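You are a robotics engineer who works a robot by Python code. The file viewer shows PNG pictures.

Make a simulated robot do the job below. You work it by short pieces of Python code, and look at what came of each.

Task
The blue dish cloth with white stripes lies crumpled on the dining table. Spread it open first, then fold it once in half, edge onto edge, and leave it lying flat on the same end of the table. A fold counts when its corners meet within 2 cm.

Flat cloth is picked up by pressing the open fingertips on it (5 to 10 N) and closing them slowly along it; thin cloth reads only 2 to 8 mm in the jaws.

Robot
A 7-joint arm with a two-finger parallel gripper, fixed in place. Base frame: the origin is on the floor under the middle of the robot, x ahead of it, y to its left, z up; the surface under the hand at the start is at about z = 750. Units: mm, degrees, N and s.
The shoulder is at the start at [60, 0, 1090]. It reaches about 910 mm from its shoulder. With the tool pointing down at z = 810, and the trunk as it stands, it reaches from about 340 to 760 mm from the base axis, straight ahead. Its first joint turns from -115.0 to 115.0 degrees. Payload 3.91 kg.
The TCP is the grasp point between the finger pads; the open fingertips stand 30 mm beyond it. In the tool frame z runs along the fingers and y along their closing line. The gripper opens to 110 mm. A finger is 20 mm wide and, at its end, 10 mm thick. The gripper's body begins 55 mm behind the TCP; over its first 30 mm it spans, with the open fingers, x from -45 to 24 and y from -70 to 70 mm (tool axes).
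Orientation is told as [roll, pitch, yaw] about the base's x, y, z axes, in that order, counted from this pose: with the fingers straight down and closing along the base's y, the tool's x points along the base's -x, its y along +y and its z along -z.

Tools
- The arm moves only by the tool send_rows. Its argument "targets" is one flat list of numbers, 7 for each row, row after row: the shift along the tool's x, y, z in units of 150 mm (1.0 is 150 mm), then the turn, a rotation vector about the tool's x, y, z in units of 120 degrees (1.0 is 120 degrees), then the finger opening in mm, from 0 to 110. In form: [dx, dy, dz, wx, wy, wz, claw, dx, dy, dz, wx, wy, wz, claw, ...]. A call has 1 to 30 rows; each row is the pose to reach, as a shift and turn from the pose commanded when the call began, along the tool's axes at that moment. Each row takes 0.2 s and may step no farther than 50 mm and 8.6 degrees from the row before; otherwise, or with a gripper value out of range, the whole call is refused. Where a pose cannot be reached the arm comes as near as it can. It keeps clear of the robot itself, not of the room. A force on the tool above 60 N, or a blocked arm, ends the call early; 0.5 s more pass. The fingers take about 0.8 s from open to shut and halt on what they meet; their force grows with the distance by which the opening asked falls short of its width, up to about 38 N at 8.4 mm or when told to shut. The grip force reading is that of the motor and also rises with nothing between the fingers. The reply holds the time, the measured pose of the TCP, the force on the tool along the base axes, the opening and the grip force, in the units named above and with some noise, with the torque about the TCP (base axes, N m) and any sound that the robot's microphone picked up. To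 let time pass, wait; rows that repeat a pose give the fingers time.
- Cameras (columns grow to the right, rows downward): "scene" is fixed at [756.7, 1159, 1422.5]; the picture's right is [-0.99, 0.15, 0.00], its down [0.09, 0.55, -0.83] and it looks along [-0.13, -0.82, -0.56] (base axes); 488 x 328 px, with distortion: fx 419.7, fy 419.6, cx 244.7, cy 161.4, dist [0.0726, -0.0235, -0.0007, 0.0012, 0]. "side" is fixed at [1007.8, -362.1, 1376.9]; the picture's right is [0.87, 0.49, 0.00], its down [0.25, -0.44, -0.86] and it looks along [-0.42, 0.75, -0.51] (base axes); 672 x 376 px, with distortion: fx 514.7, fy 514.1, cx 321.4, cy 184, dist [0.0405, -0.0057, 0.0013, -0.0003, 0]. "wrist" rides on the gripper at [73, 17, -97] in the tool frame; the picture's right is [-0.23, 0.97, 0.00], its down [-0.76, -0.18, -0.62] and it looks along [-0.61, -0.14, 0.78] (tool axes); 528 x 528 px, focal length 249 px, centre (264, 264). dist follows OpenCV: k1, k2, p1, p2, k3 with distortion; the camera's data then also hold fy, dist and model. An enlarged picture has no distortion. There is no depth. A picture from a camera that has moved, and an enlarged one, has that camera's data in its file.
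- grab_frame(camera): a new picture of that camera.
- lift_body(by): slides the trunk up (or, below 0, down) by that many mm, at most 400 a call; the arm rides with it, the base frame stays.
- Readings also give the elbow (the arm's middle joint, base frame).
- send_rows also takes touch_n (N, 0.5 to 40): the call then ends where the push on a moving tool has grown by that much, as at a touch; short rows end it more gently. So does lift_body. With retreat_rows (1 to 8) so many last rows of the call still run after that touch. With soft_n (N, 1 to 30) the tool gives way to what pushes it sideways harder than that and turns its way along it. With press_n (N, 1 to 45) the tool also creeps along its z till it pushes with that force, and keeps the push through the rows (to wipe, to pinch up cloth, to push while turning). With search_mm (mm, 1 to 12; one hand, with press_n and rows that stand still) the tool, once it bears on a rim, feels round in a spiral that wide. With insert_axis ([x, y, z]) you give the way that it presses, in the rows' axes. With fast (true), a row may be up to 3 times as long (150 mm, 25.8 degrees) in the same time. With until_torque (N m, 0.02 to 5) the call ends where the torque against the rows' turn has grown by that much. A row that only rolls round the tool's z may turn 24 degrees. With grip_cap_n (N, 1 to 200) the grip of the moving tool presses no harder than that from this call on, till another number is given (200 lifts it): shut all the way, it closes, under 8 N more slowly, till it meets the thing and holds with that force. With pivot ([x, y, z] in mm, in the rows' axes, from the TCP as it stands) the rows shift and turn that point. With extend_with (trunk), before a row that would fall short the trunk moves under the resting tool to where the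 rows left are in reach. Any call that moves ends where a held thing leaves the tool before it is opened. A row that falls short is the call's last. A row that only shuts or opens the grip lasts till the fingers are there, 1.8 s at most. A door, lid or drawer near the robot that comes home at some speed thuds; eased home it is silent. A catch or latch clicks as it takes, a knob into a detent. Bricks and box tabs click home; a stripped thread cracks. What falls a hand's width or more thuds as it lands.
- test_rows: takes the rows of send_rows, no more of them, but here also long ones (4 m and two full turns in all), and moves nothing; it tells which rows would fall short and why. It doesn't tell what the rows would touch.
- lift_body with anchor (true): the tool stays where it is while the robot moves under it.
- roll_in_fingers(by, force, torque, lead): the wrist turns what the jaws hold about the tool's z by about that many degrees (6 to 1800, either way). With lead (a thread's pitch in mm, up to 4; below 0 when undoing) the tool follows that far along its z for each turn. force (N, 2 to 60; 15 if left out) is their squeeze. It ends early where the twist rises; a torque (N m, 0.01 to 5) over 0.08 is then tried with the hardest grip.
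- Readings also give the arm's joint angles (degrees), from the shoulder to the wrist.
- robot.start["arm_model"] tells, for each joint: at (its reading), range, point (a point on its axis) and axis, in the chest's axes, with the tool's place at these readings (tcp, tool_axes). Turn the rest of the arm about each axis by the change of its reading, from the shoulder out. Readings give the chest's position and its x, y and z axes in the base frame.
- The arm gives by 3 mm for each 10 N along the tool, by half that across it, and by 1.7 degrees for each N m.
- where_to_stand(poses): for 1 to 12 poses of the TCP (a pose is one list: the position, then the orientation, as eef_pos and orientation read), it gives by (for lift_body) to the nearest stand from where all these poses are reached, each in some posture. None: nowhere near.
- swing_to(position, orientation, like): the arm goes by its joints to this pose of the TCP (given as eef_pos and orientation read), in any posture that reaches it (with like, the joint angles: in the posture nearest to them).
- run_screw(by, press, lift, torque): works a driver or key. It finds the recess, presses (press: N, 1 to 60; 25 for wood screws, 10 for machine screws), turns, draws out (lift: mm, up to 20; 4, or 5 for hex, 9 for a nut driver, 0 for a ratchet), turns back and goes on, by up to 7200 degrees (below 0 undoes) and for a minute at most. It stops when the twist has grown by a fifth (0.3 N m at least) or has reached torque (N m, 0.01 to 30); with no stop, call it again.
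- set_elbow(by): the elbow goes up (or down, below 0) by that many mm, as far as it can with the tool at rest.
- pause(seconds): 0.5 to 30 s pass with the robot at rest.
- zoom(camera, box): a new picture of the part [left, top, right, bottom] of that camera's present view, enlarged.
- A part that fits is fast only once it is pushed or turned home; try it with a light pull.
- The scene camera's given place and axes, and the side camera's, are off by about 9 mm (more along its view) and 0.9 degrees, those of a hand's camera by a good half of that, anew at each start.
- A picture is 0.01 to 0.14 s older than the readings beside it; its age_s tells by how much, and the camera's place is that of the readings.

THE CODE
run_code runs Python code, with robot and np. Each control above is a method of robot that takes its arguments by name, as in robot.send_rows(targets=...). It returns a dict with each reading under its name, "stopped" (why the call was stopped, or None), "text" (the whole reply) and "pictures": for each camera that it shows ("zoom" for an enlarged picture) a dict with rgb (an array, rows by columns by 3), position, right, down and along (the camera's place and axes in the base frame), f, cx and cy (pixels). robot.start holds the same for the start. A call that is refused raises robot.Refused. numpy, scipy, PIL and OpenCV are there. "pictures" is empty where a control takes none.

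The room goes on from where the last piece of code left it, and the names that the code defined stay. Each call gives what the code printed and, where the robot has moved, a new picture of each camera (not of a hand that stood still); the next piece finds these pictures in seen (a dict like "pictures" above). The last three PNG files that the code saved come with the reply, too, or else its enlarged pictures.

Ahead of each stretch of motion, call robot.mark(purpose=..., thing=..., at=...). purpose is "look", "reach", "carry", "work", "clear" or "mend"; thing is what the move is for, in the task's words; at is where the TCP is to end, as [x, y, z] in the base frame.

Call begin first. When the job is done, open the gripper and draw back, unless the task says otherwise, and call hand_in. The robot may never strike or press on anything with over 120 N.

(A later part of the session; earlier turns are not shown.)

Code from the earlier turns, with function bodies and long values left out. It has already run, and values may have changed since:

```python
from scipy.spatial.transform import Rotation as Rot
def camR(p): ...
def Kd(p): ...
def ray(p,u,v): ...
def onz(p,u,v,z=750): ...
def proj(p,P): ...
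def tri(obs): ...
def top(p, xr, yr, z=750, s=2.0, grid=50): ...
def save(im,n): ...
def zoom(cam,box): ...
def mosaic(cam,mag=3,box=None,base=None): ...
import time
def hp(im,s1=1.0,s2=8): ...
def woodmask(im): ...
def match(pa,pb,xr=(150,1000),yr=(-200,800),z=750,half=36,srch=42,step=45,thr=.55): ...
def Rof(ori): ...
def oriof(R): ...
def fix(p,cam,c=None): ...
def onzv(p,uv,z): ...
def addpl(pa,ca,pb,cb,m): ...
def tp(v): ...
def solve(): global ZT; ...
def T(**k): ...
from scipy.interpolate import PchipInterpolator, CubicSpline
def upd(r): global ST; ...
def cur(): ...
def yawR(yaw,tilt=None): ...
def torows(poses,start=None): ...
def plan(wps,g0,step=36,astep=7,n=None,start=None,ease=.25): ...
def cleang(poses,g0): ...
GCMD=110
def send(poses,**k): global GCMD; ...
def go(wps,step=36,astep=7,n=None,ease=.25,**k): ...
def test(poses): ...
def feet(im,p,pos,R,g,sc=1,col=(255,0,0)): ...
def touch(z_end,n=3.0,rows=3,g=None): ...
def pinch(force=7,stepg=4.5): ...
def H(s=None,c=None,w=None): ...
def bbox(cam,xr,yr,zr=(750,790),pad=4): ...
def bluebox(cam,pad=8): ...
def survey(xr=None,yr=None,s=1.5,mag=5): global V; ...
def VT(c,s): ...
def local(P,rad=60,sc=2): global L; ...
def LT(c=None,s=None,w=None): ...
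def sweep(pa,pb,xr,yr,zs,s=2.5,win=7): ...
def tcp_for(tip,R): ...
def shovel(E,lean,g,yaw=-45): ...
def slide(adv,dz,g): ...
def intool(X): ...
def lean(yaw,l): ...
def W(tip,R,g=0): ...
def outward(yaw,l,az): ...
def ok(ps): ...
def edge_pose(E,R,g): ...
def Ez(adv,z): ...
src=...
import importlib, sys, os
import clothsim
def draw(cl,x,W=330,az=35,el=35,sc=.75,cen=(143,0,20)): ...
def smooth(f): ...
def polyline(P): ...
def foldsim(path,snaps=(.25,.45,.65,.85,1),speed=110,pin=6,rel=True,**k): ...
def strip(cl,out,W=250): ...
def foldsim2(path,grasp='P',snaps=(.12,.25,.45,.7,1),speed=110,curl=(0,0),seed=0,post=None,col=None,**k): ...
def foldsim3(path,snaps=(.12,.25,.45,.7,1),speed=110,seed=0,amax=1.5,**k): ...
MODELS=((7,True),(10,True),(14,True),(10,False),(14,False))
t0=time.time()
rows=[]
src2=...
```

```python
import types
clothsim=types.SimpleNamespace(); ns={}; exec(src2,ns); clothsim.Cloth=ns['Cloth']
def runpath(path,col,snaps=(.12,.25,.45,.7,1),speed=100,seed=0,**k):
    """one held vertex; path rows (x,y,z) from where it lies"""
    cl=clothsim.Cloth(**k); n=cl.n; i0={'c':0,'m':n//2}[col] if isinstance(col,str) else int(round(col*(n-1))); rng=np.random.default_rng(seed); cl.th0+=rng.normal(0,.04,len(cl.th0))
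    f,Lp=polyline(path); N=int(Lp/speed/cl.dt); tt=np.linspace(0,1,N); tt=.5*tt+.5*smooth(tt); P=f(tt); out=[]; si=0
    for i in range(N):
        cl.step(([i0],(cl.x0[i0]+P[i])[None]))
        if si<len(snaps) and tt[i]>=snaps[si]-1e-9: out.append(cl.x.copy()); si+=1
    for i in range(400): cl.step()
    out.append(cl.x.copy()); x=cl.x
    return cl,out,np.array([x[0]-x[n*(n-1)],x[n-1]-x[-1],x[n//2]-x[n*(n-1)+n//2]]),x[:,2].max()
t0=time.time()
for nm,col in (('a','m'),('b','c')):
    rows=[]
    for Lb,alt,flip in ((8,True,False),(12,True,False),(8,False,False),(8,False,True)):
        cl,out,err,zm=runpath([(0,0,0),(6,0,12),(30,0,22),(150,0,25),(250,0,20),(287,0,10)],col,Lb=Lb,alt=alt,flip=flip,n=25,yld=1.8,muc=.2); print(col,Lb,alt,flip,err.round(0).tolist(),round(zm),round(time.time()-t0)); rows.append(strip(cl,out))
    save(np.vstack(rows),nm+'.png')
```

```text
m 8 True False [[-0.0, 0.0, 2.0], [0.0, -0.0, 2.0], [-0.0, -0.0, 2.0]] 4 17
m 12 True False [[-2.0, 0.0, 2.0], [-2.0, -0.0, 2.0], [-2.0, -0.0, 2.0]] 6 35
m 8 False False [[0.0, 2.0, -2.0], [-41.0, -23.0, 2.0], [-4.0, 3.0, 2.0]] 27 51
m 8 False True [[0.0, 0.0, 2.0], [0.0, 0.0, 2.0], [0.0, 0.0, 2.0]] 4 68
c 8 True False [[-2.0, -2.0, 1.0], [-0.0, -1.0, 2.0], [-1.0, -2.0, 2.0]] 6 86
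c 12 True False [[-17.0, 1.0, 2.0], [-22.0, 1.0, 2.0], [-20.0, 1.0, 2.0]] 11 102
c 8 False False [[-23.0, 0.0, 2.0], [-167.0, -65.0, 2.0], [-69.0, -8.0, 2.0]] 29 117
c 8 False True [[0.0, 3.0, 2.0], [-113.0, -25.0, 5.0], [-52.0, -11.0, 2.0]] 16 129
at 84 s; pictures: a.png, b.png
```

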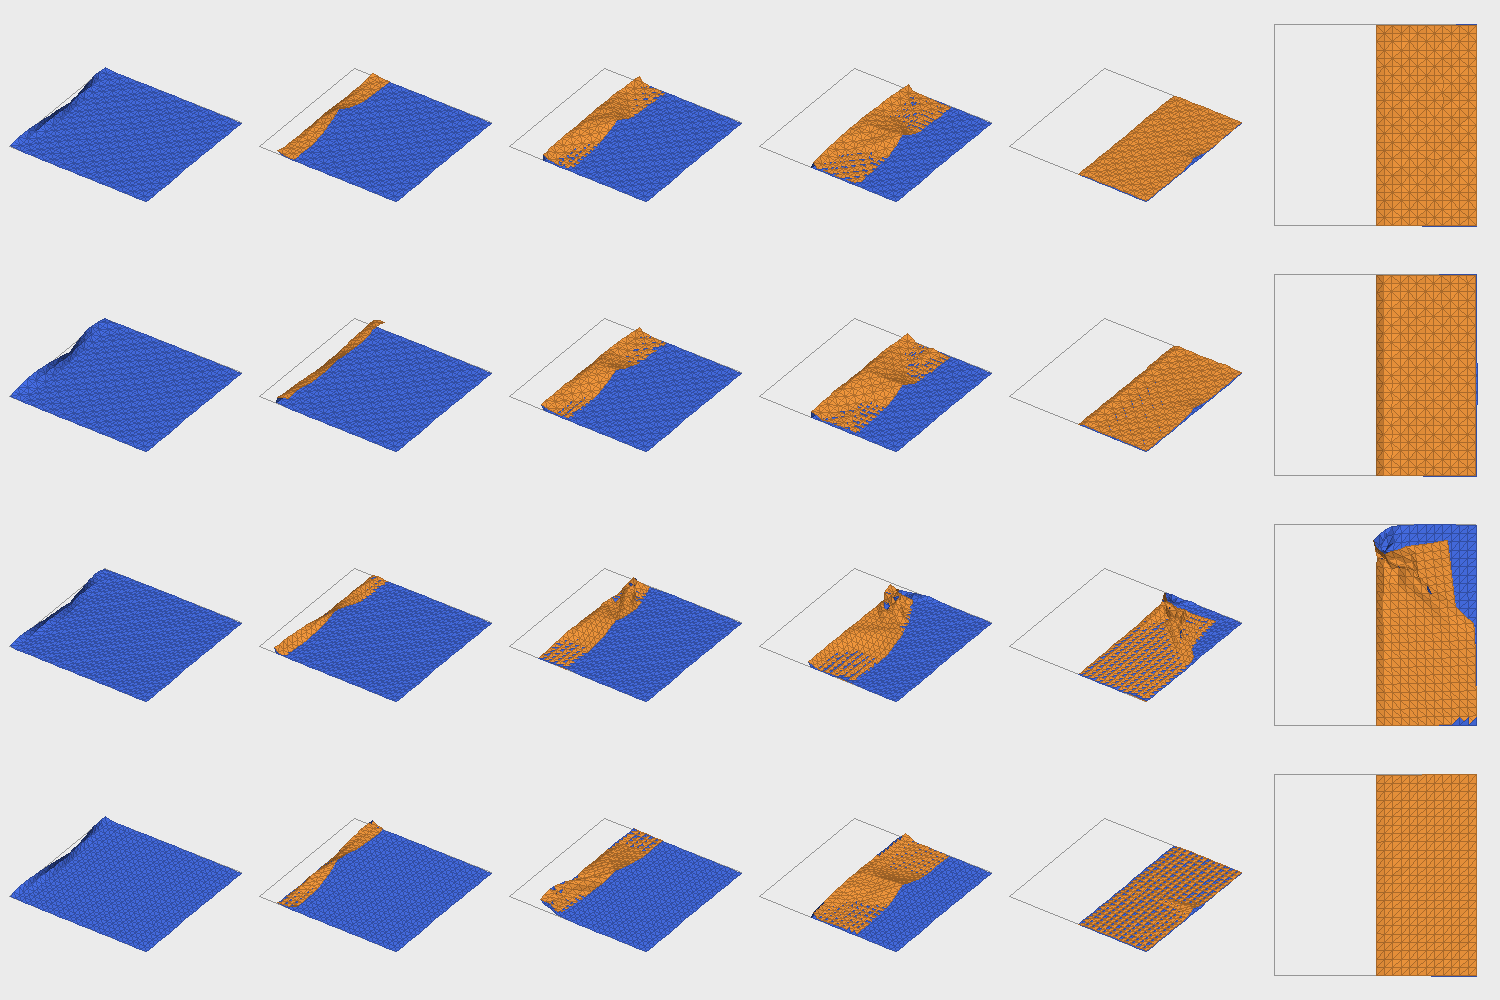

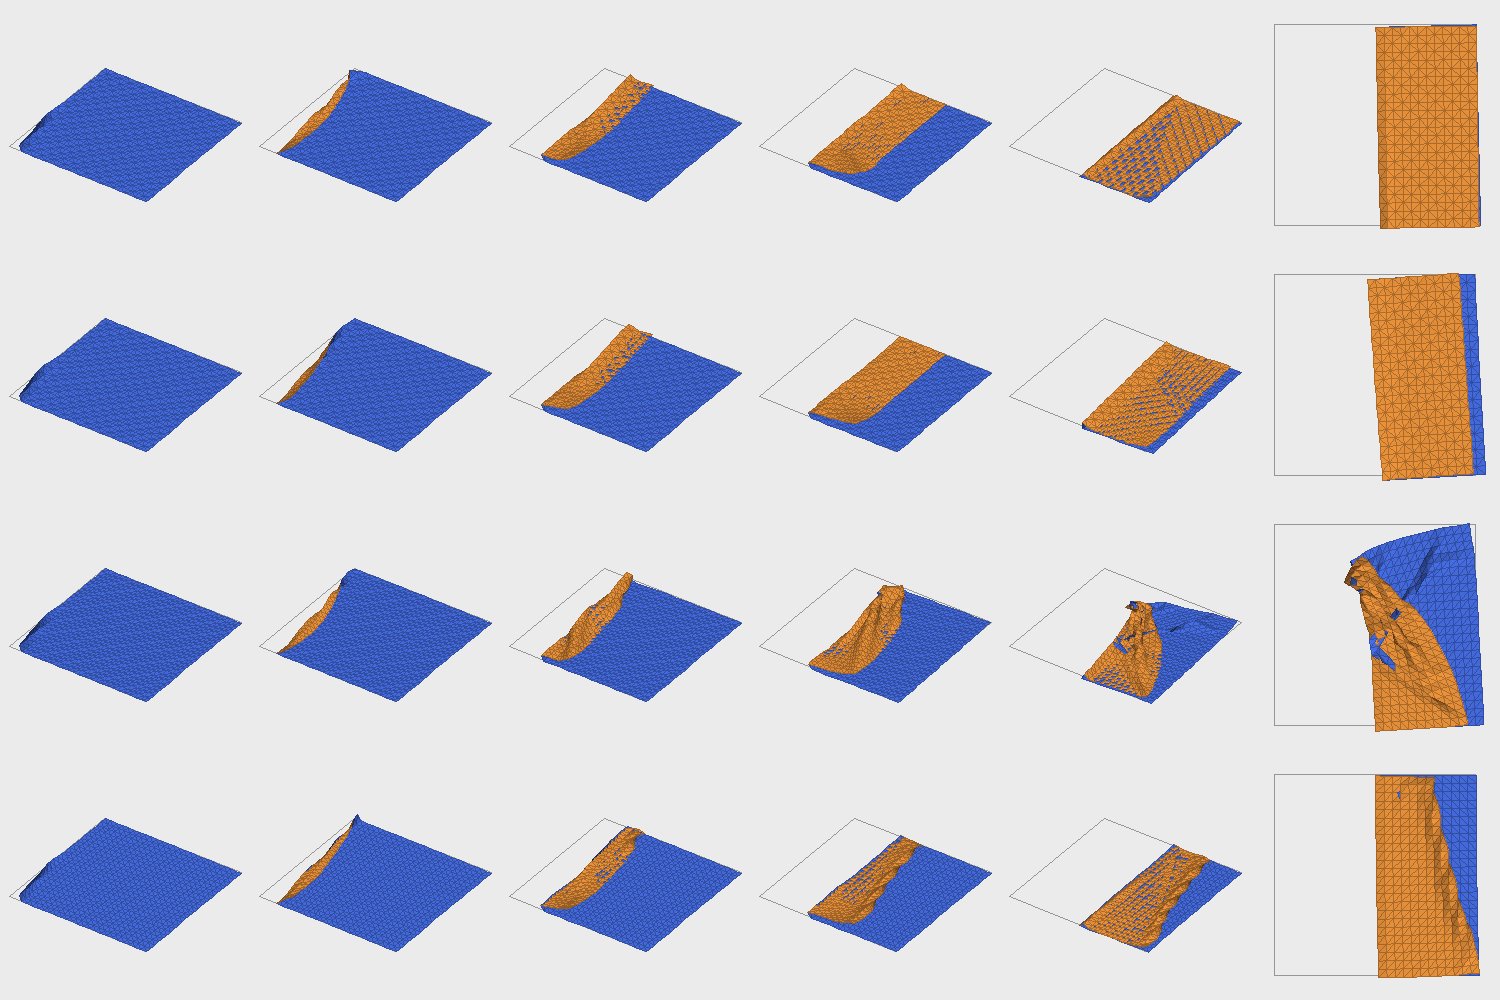

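```python
src3=src2.replace("s.side[s.pv,s.pt]=sd\n","low=s.x0[s.pv,0]<s.x0[t,0].mean(1); zt=p[t,2].max(1); sd=np.where(low&(zt<1)&(nn[:,2]>.9),1,sd); sd=np.where(~low&(p[s.pv,2]<1)&(abs(nn[:,2])>.5)&(nn[:,2]<0),1,sd); s.side[s.pv,s.pt]=sd\n")
assert src3!=src2
ns={}; exec(src3,ns); clothsim.Cloth=ns['Cloth']
MODELS=((25,8,True,False),(25,8,False,False),(25,8,False,True),(25,6,False,False),(21,10,False,False),(21,10,False,True))
t0=time.time(); rows=[]
for n,Lb,alt,flip in MODELS:
    cl,out,err,zm=runpath([(0,0,0),(6,0,12),(30,0,22),(150,0,25),(250,0,20),(287,0,10)],'c',Lb=Lb,alt=alt,flip=flip,n=n,yld=1.8,muc=.25); print('c',n,Lb,alt,flip,err.round(0).tolist(),round(zm),round(time.time()-t0)); rows.append(strip(cl,out))
save(np.vstack(rows),'a.png'); rows=[]
for n,Lb,alt,flip in MODELS:
    if flip: continue
    h=287/(n-1)
    cl,out,err,zm=foldsim2([(2*h+8,10,-25),(65,16,-50),(160,18,-55),(240,16,-55),(287-2*h+3,10,-55)],'P',Lb=Lb,alt=alt,flip=flip,n=n,yld=2.3,muc=.25); print('P',n,Lb,alt,flip,err.round(0).tolist(),round(zm),round(time.time()-t0)); rows.append(strip(cl,out))
save(np.vstack(rows),'b.png')
```

```text
c 25 8 True False [[-3.0, -2.0, 1.0], [-0.0, -2.0, 2.0], [-1.0, -2.0, 2.0]] 7 10
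c 25 8 False False [[-6.0, -0.0, 2.0], [-30.0, -13.0, 2.0], [-6.0, -0.0, 2.0]] 10 20
c 25 8 False True [[-0.0, -0.0, 2.0], [-2.0, 0.0, 2.0], [-0.0, 0.0, 2.0]] 4 28
c 25 6 False False [[-2.0, -1.0, 1.0], [-23.0, -3.0, 2.0], [-25.0, -3.0, 2.0]] 13 38
c 21 10 False False [[-30.0, -1.0, 2.0], [-112.0, -29.0, 2.0], [-62.0, -8.0, 3.0]] 16 45
c 21 10 False True [[-9.0, -3.0, 2.0], [-5.0, -2.0, 2.0], [-6.0, -3.0, 2.0]] 11 53
P 25 8 True False [[-95.0, 71.0, 4.0], [-116.0, -64.0, 4.0], [-41.0, -1.0, 8.0]] 23 62
P 25 8 False False [[-25.0, -1.0, 4.0], [-126.0, -91.0, 2.0], [-24.0, -2.0, 5.0]] 26 73
P 25 6 False False [[-23.0, -0.0, 6.0], [-90.0, -88.0, 6.0], [-23.0, -0.0, 8.0]] 29 82
P 21 10 False False [[-29.0, -0.0, 4.0], [-107.0, -108.0, 2.0], [-27.0, -4.0, 17.0]] 32 91
at 84 s; pictures: a.png, b.png
```

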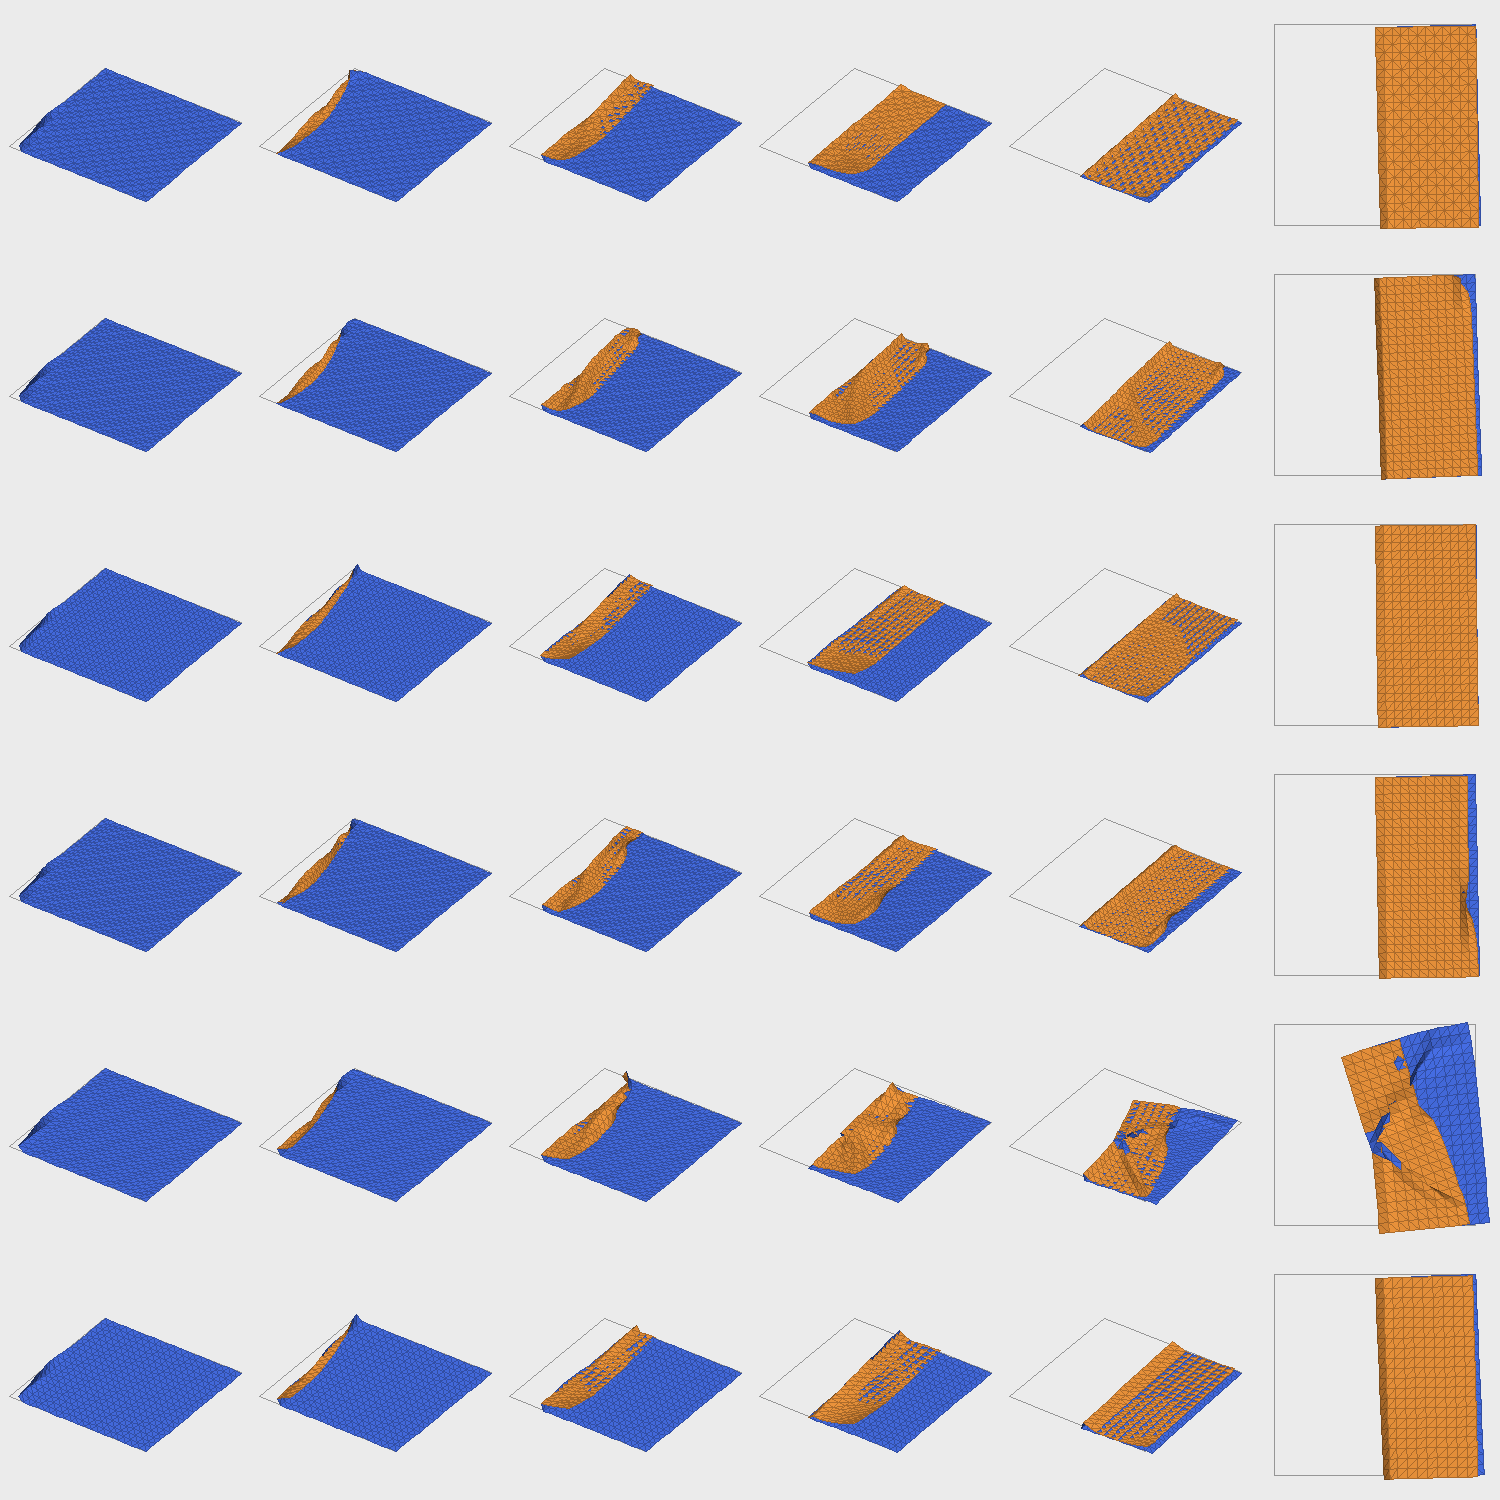

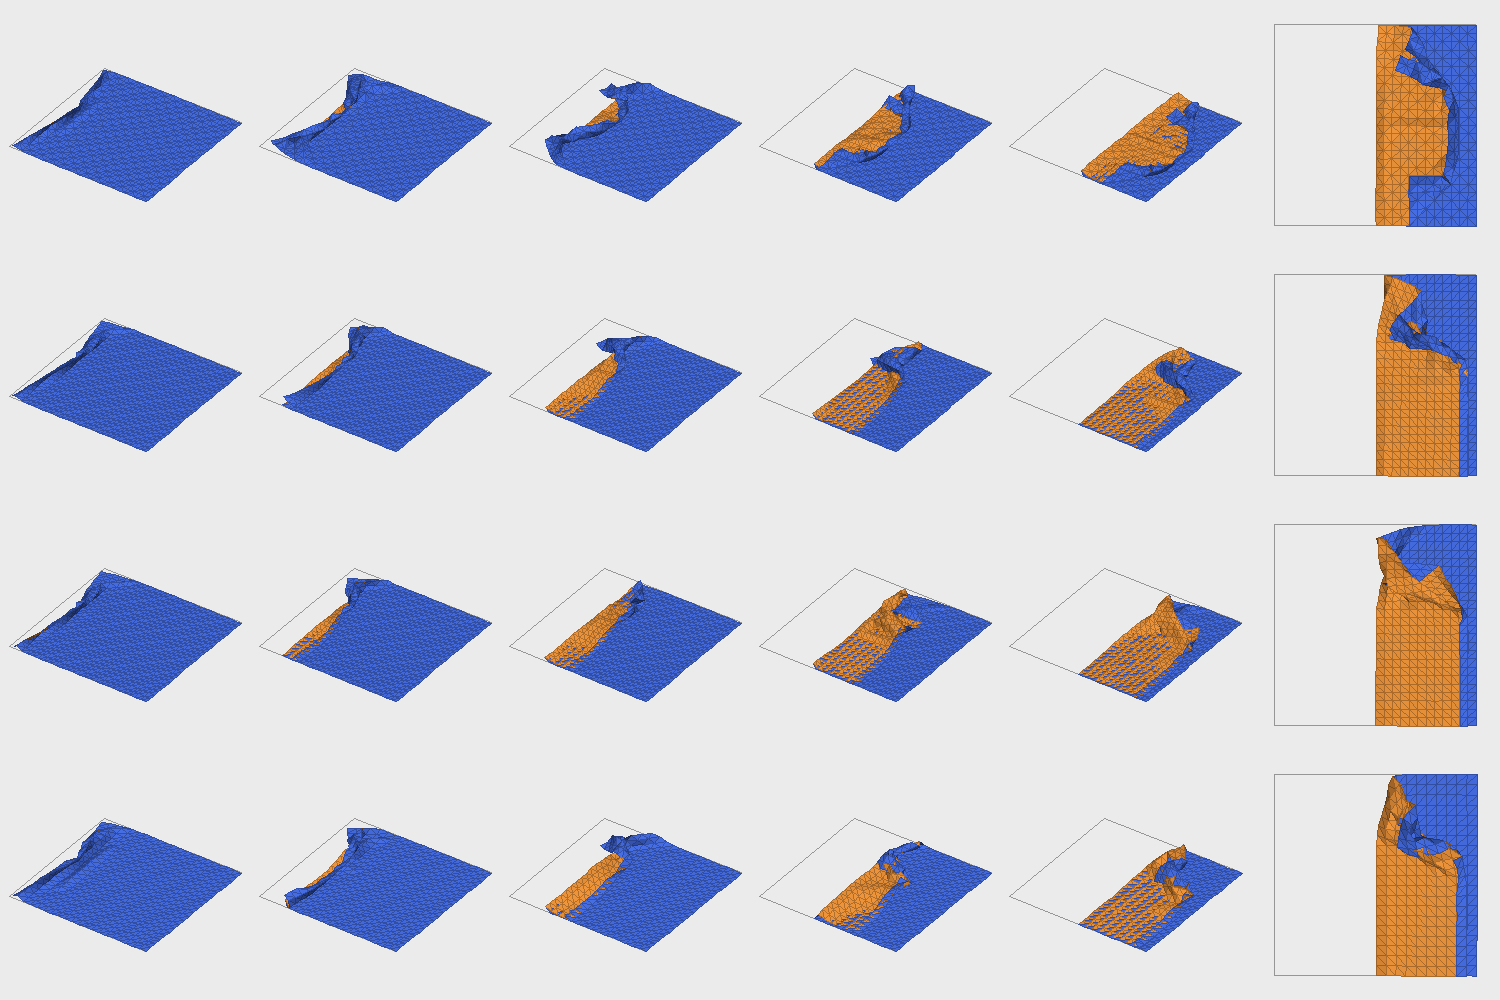

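```python
VAR={'in':[(0,0,0),(8,5,12),(45,18,22),(100,12,25),(160,0,25),(250,0,20),(287,0,10)],
     'out':[(0,0,0),(6,0,12),(30,0,22),(90,-8,25),(170,-12,25),(250,-6,20),(287,0,10)],
     'h14':[(0,0,0),(6,0,10),(25,0,14),(150,0,14),(250,0,14),(287,0,10)],
     'h38':[(0,0,0),(6,0,12),(30,0,24),(90,0,36),(170,0,40),(250,0,30),(287,0,10)]}
t0=time.time(); fin=[]
for nm,pa in VAR.items():
    res=[]; ims=[]
    for n,Lb,alt,flip in MODELS:
        cl,out,err,zm=runpath(pa,'c',Lb=Lb,alt=alt,flip=flip,n=n,yld=1.8,muc=.25); res.append((round(np.linalg.norm(err[0])),round(np.linalg.norm(err[1])),round(zm))); ims.append(draw(cl,out[-1],W=250,sc=.7,az=0,el=89.9))
    print(nm,res,round(time.time()-t0)); fin.append(np.hstack(ims))
save(np.vstack(fin),'a.png')
```

```text
in [(6, 37, 9), (14, 210, 22), (2, 2, 4), (21, 279, 27), (33, 172, 24), (9, 5, 11)] 60
out [(24, 24, 4), (27, 125, 27), (24, 28, 7), (24, 223, 26), (44, 92, 14), (30, 29, 5)] 137
h14 [(5, 3, 8), (6, 26, 13), (2, 2, 3), (7, 219, 23), (29, 75, 15), (8, 4, 10)] 229
h38 [(4, 3, 7), (13, 272, 24), (3, 5, 8), (13, 243, 22), (29, 139, 23), (11, 9, 12)] 319
at 84 s; pictures: a.png
```

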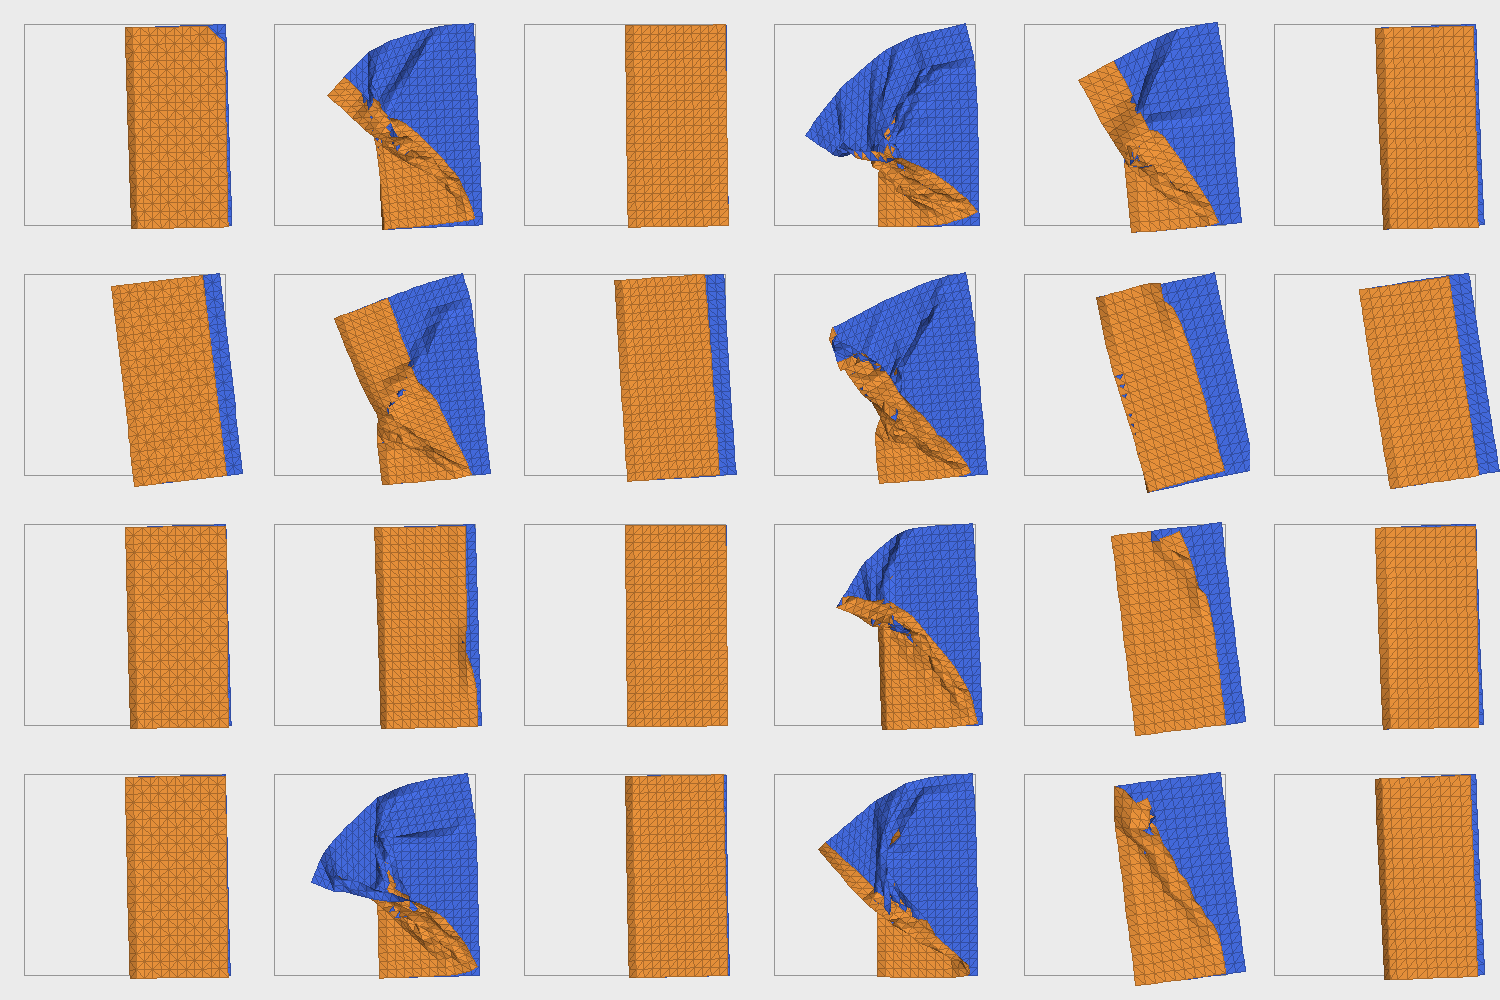

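```python
ew=np.array([-.838,.546,0]); es=np.array([-.546,-.838,0]); C0=np.array([717.2,454,0.])
def cpt(w,s,z): return C0+w*ew+s*es+np.array([0,0,z])
def foldR(yaw,out,back):
    """out: fingers point along the tool's -x by that much; back: they point to the tool's -y side"""
    return yawR(yaw)@Rot.from_euler('y',-out,degrees=True).as_matrix()@Rot.from_euler('x',back,degrees=True).as_matrix()
print(foldR(58,28,0)[:,2].round(2).tolist(),foldR(58,0,40)[:,2].round(2).tolist())
for o in (24,27,30,33):
    print(o,robot.test_rows(targets=torows([W(cpt(8,6,790),foldR(58,o,0),26),W(cpt(8,6,759),foldR(58,o,0),26)]))['text'][:150])
for o,bk in (((28,26,22,20,20),(25,45,45,45,45)),((28,28,28,28,28),(25,45,50,50,50))):
    print(robot.test_rows(targets=torows([W(cpt(8,6,759),foldR(58,30,0),26)]+[W(cpt(w,6,770),foldR(57,a,b),0) for w,a,b in zip((40,80,150,220,285),o,bk)]))['text'][:300])
```

```text
[0.25, 0.4, -0.88] [0.55, -0.34, -0.77]
24 would fall short: row 1, 2 (row 1: the arm is stretched; short by 10.0 mm and 1.0 degrees; the last pose is in reach with the trunk moved by -100.0 mm
27 every row is in reach
30 every row is in reach
33 every row is in reach
would fall short: row 6 (row 6: the arm is stretched; short by 11.0 mm and 0.0 degrees; the last pose is in reach with the trunk moved by -50.0 mm; with extend_with the robot looks for a place from which the rows are in reach)
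every row is in reach
at 84 s; pictures: scene, wrist, side
```

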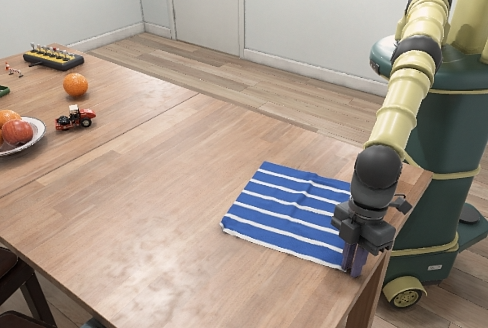

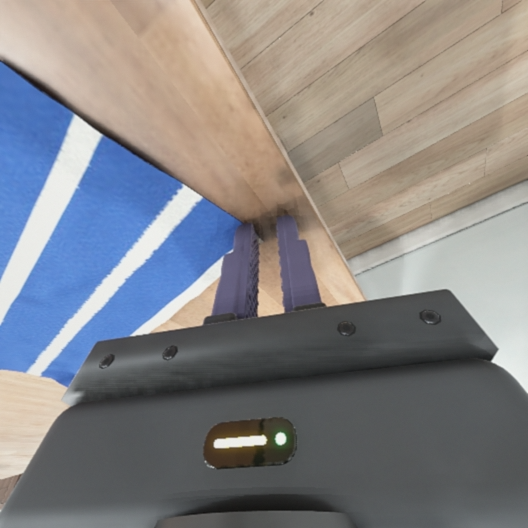

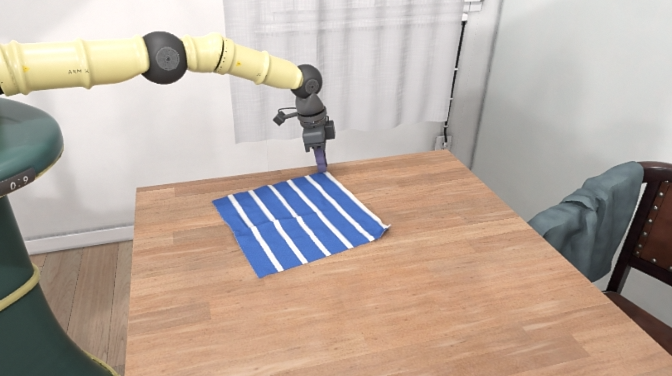

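```python
p,R=cur(); Rc=foldR(58,29,0)
ps=cleang(plan([(p+[0,-2,25],R,14),W(cpt(150,10,825),foldR(44,23,0),22),W(cpt(10,10,795),Rc,26)],GCMD,step=32),GCMD)
if ok(ps):
    robot.mark(purpose='reach',thing='dish cloth, curled corner to lead the fold',at=ps[-1][0].tolist())
    r=send(ps); print(r['joint angles'])
    survey((280,760),(170,650),s=1.5)
```

```text
15 every row is in reach
t 86.9 pos [696.8, 437.5, 819.4] ori [0.0, -28.6, 58.0] F [-0.3, -0.4, 0.3] open 25.7 grip 0.0 stop None
[-28.4, 80.8, 10.1, 36.7, 6.5, 37.8, -34.5]
at 87 s; pictures: scene, wrist, side, v_scene.png, v_side.png, v_top.png
```

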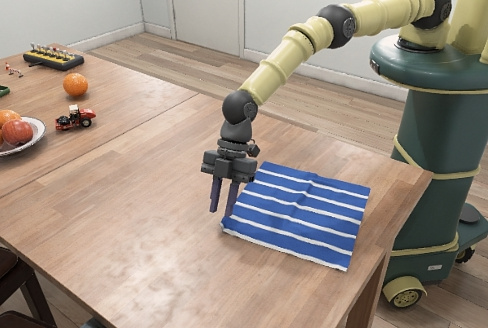

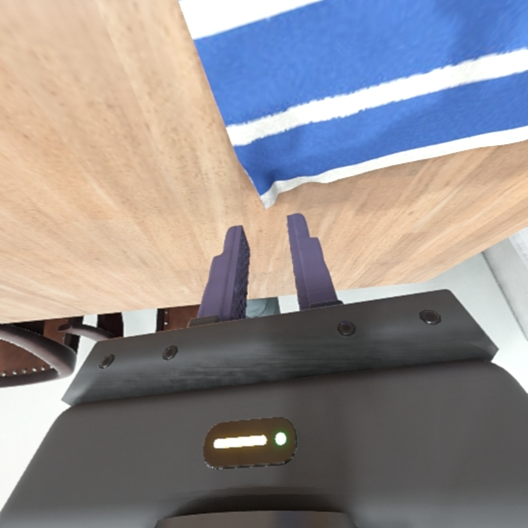

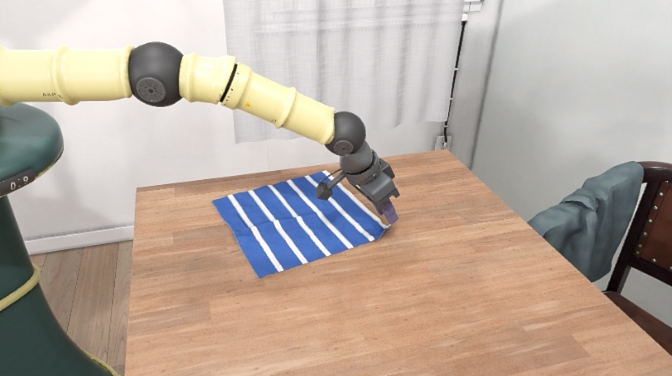

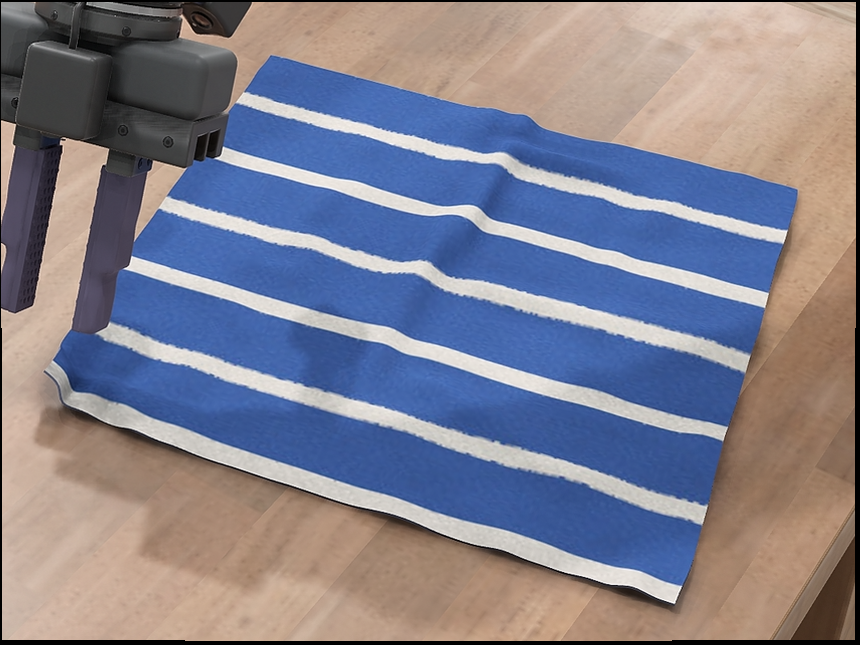

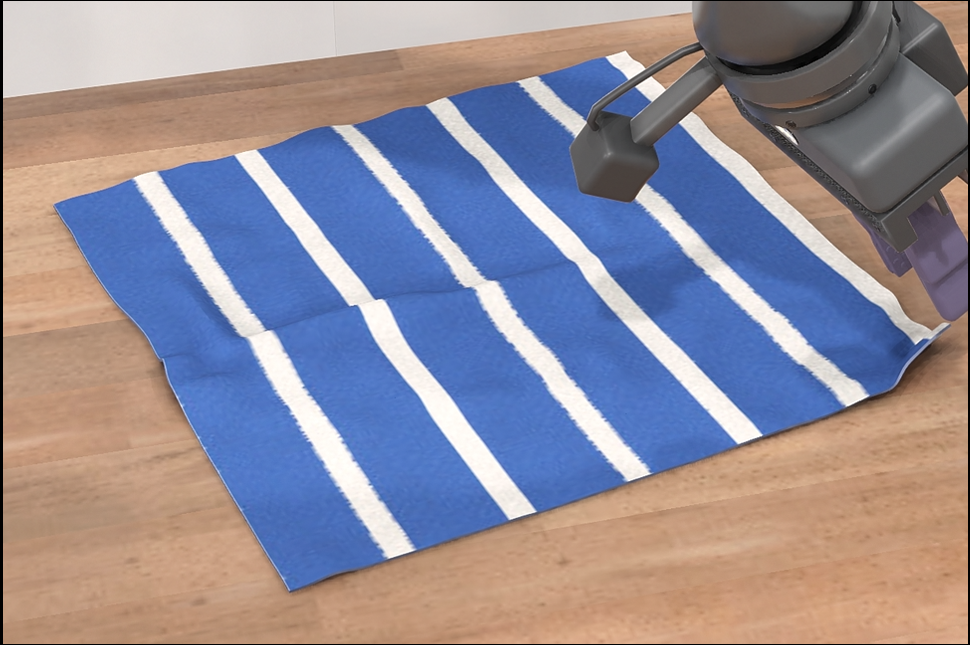

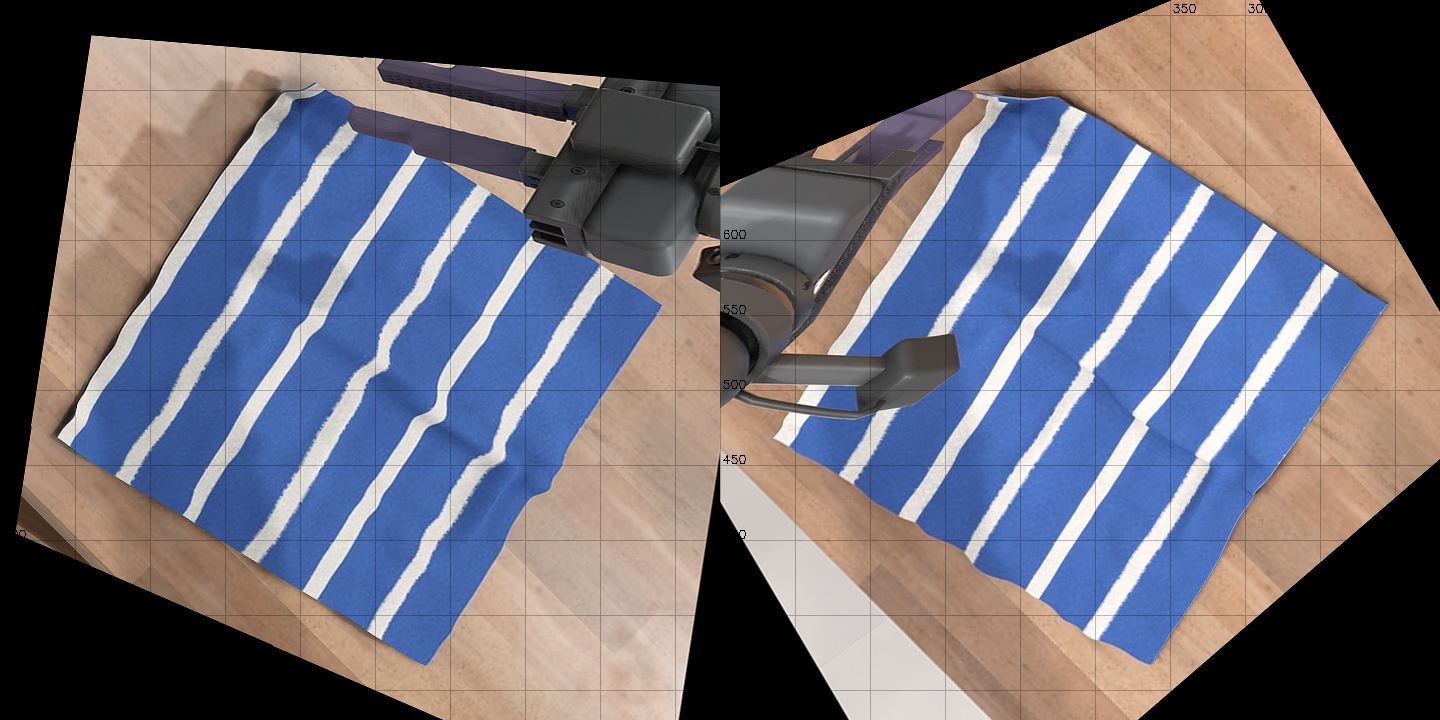

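```python
local((703,450,778),rad=50)
```

```text
at 87 s; pictures: l_scene.png, l_side.png, l_wrist.png
```

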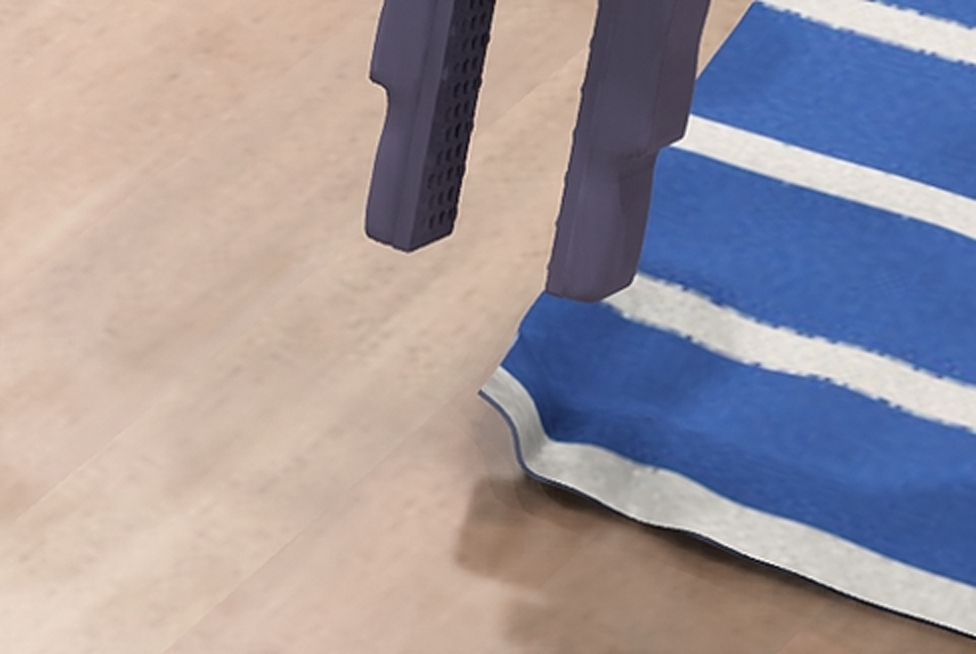

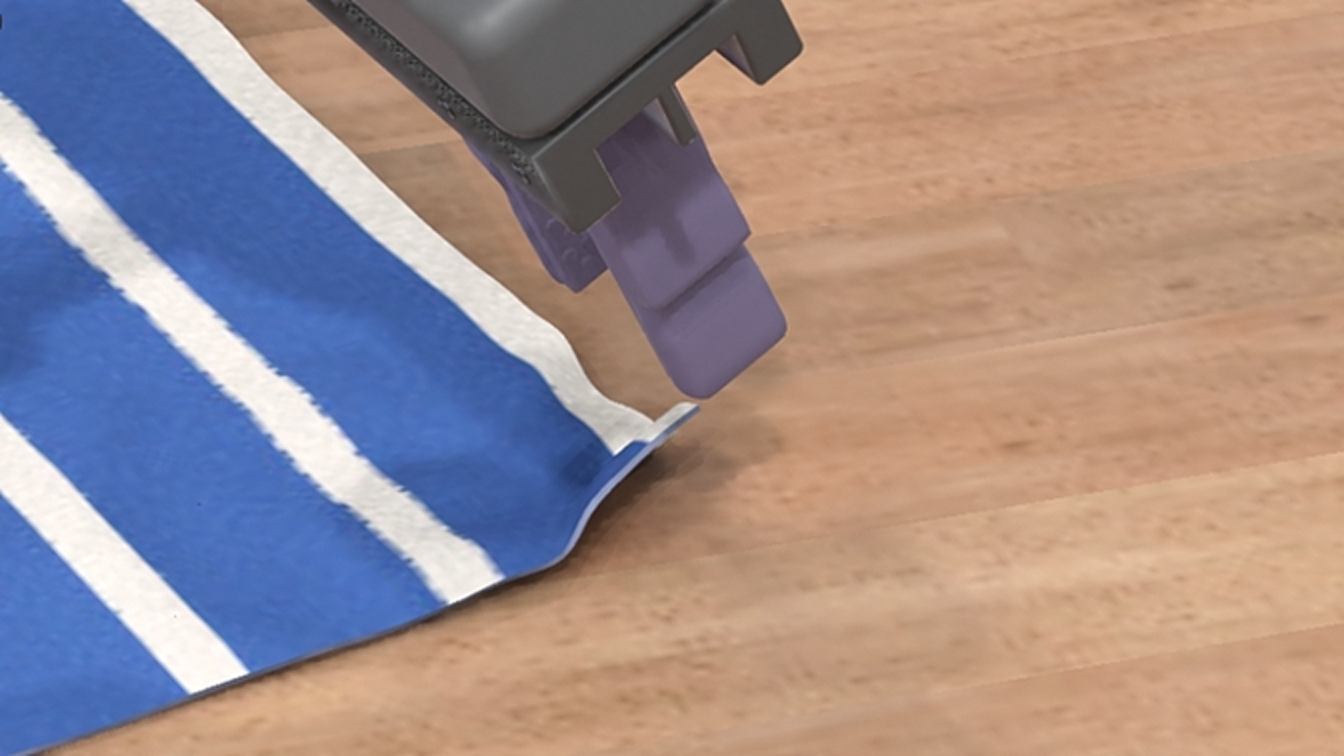

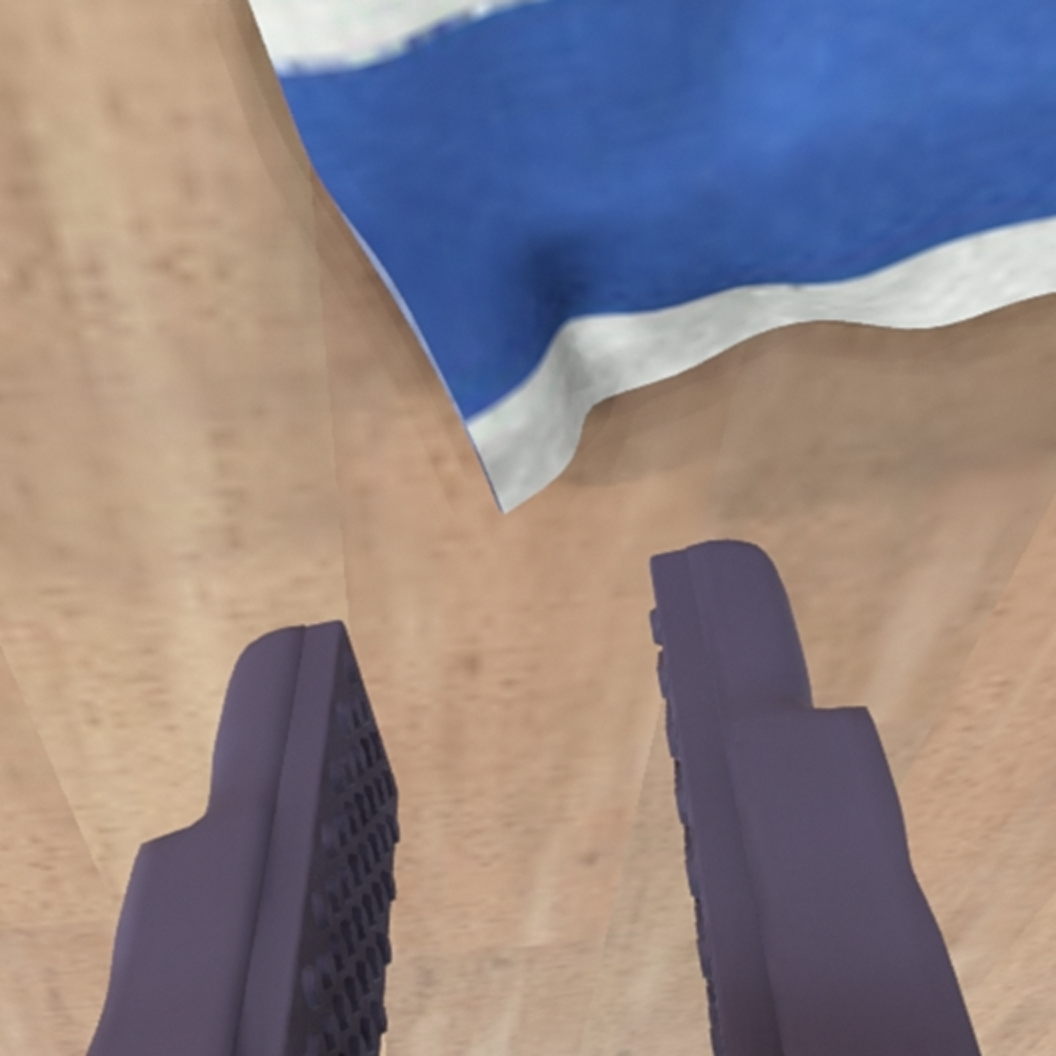

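```python
def ws(X): return np.array([(X-C0)@ew,(X-C0)@es,X[2]])
p,R=cur()
for n,o in dict(C=LT((479,390),(698,407),(505,513)),C10=LT((499,367),(651,441),(466,422)),hinge=LT((531,474),None,(592,405)),sidekink=LT(None,(560,560),(322,180)),outer_far=LT((410,251),None,(398,805)),outer_near=LT((453,233),None,(343,621)),inner_near=LT(None,(577,292),(651,557))).items():
    print(n,ws(o[0]),o[1])
for v in ((-10,-12.85,30),(10,-12.85,30),(10,12.85,30)): print(v,ws(p+R@np.array(v)))
for n,c_,s_ in [('A',(272,55),(290,591)),('B',(797,189),(54,204)),('D',(676,604),(626,51))]:
    o=VT(c_,s_); print(n,o,ws(o[0]))
```

```text
C [  9.2   4.3 770. ] [1.7, 0.7, 2.1]
C10 [  7.9  14.5 766.7] [1.9, 0.8, 2.3]
hinge [ 19.8   0.7 756. ] [2.7, 2.7]
sidekink [ -1.4  38.  757.4] [0.7, 0.7]
outer_far [ -4.2   4.2 799.3] [2.3, 2.3]
outer_near [ -4.5  21.  789.6] [2.1, 2.1]
inner_near [ 20.6  23.9 792.5] [0.3, 0.3]
(-10, -12.85, 30) [ -4.3   1.6 797.8]
(10, -12.85, 30) [ -4.7  19.1 788.3]
(10, 12.85, 30) [ 21.   19.6 788.3]
A (array([555.6, 206.8, 751.2]), [0.5, 0.5]) [  0.4 295.3 751.2]
B (array([315.5, 364.5, 751.8]), [0.2, 0.2]) [287.8 294.3 751.8]
D (array([468.7, 613.1, 753.9]), [0.5, 0.5]) [295.1   2.4 753.9]
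at 87 s; pictures: none, as the robot has not moved
```

```python
robot.mark(purpose='reach',thing='dish cloth, curled corner to lead the fold',at=tcp_for(cpt(17,3.5,758.5),Rc).tolist())
ps=plan([W(cpt(9.5,3.5,758.5),Rc,26)],26,step=13)
ps+=[W(cpt(w,3.5,758.5),Rc,g) for w,g in ((9.5,26),(11.5,21),(13.5,16),(15.5,11),(17,6),(18,0),(18,0),(18,0))]
if ok(ps):
    r=send(ps); p,R=cur(); print(ws(p+30*R[:,2]))
    local((700,455,765),rad=50)
```

```text
12 every row is in reach
t 90.2 pos [693.6, 449.9, 784.9] ori [0.1, -29.1, 58.0] F [-0.1, 0.0, 0.3] open 1.8 grip 38.4 stop None
[ 17.9   1.7 758.7]
at 90 s; pictures: scene, wrist, side, l_scene.png, l_side.png, l_wrist.png
```

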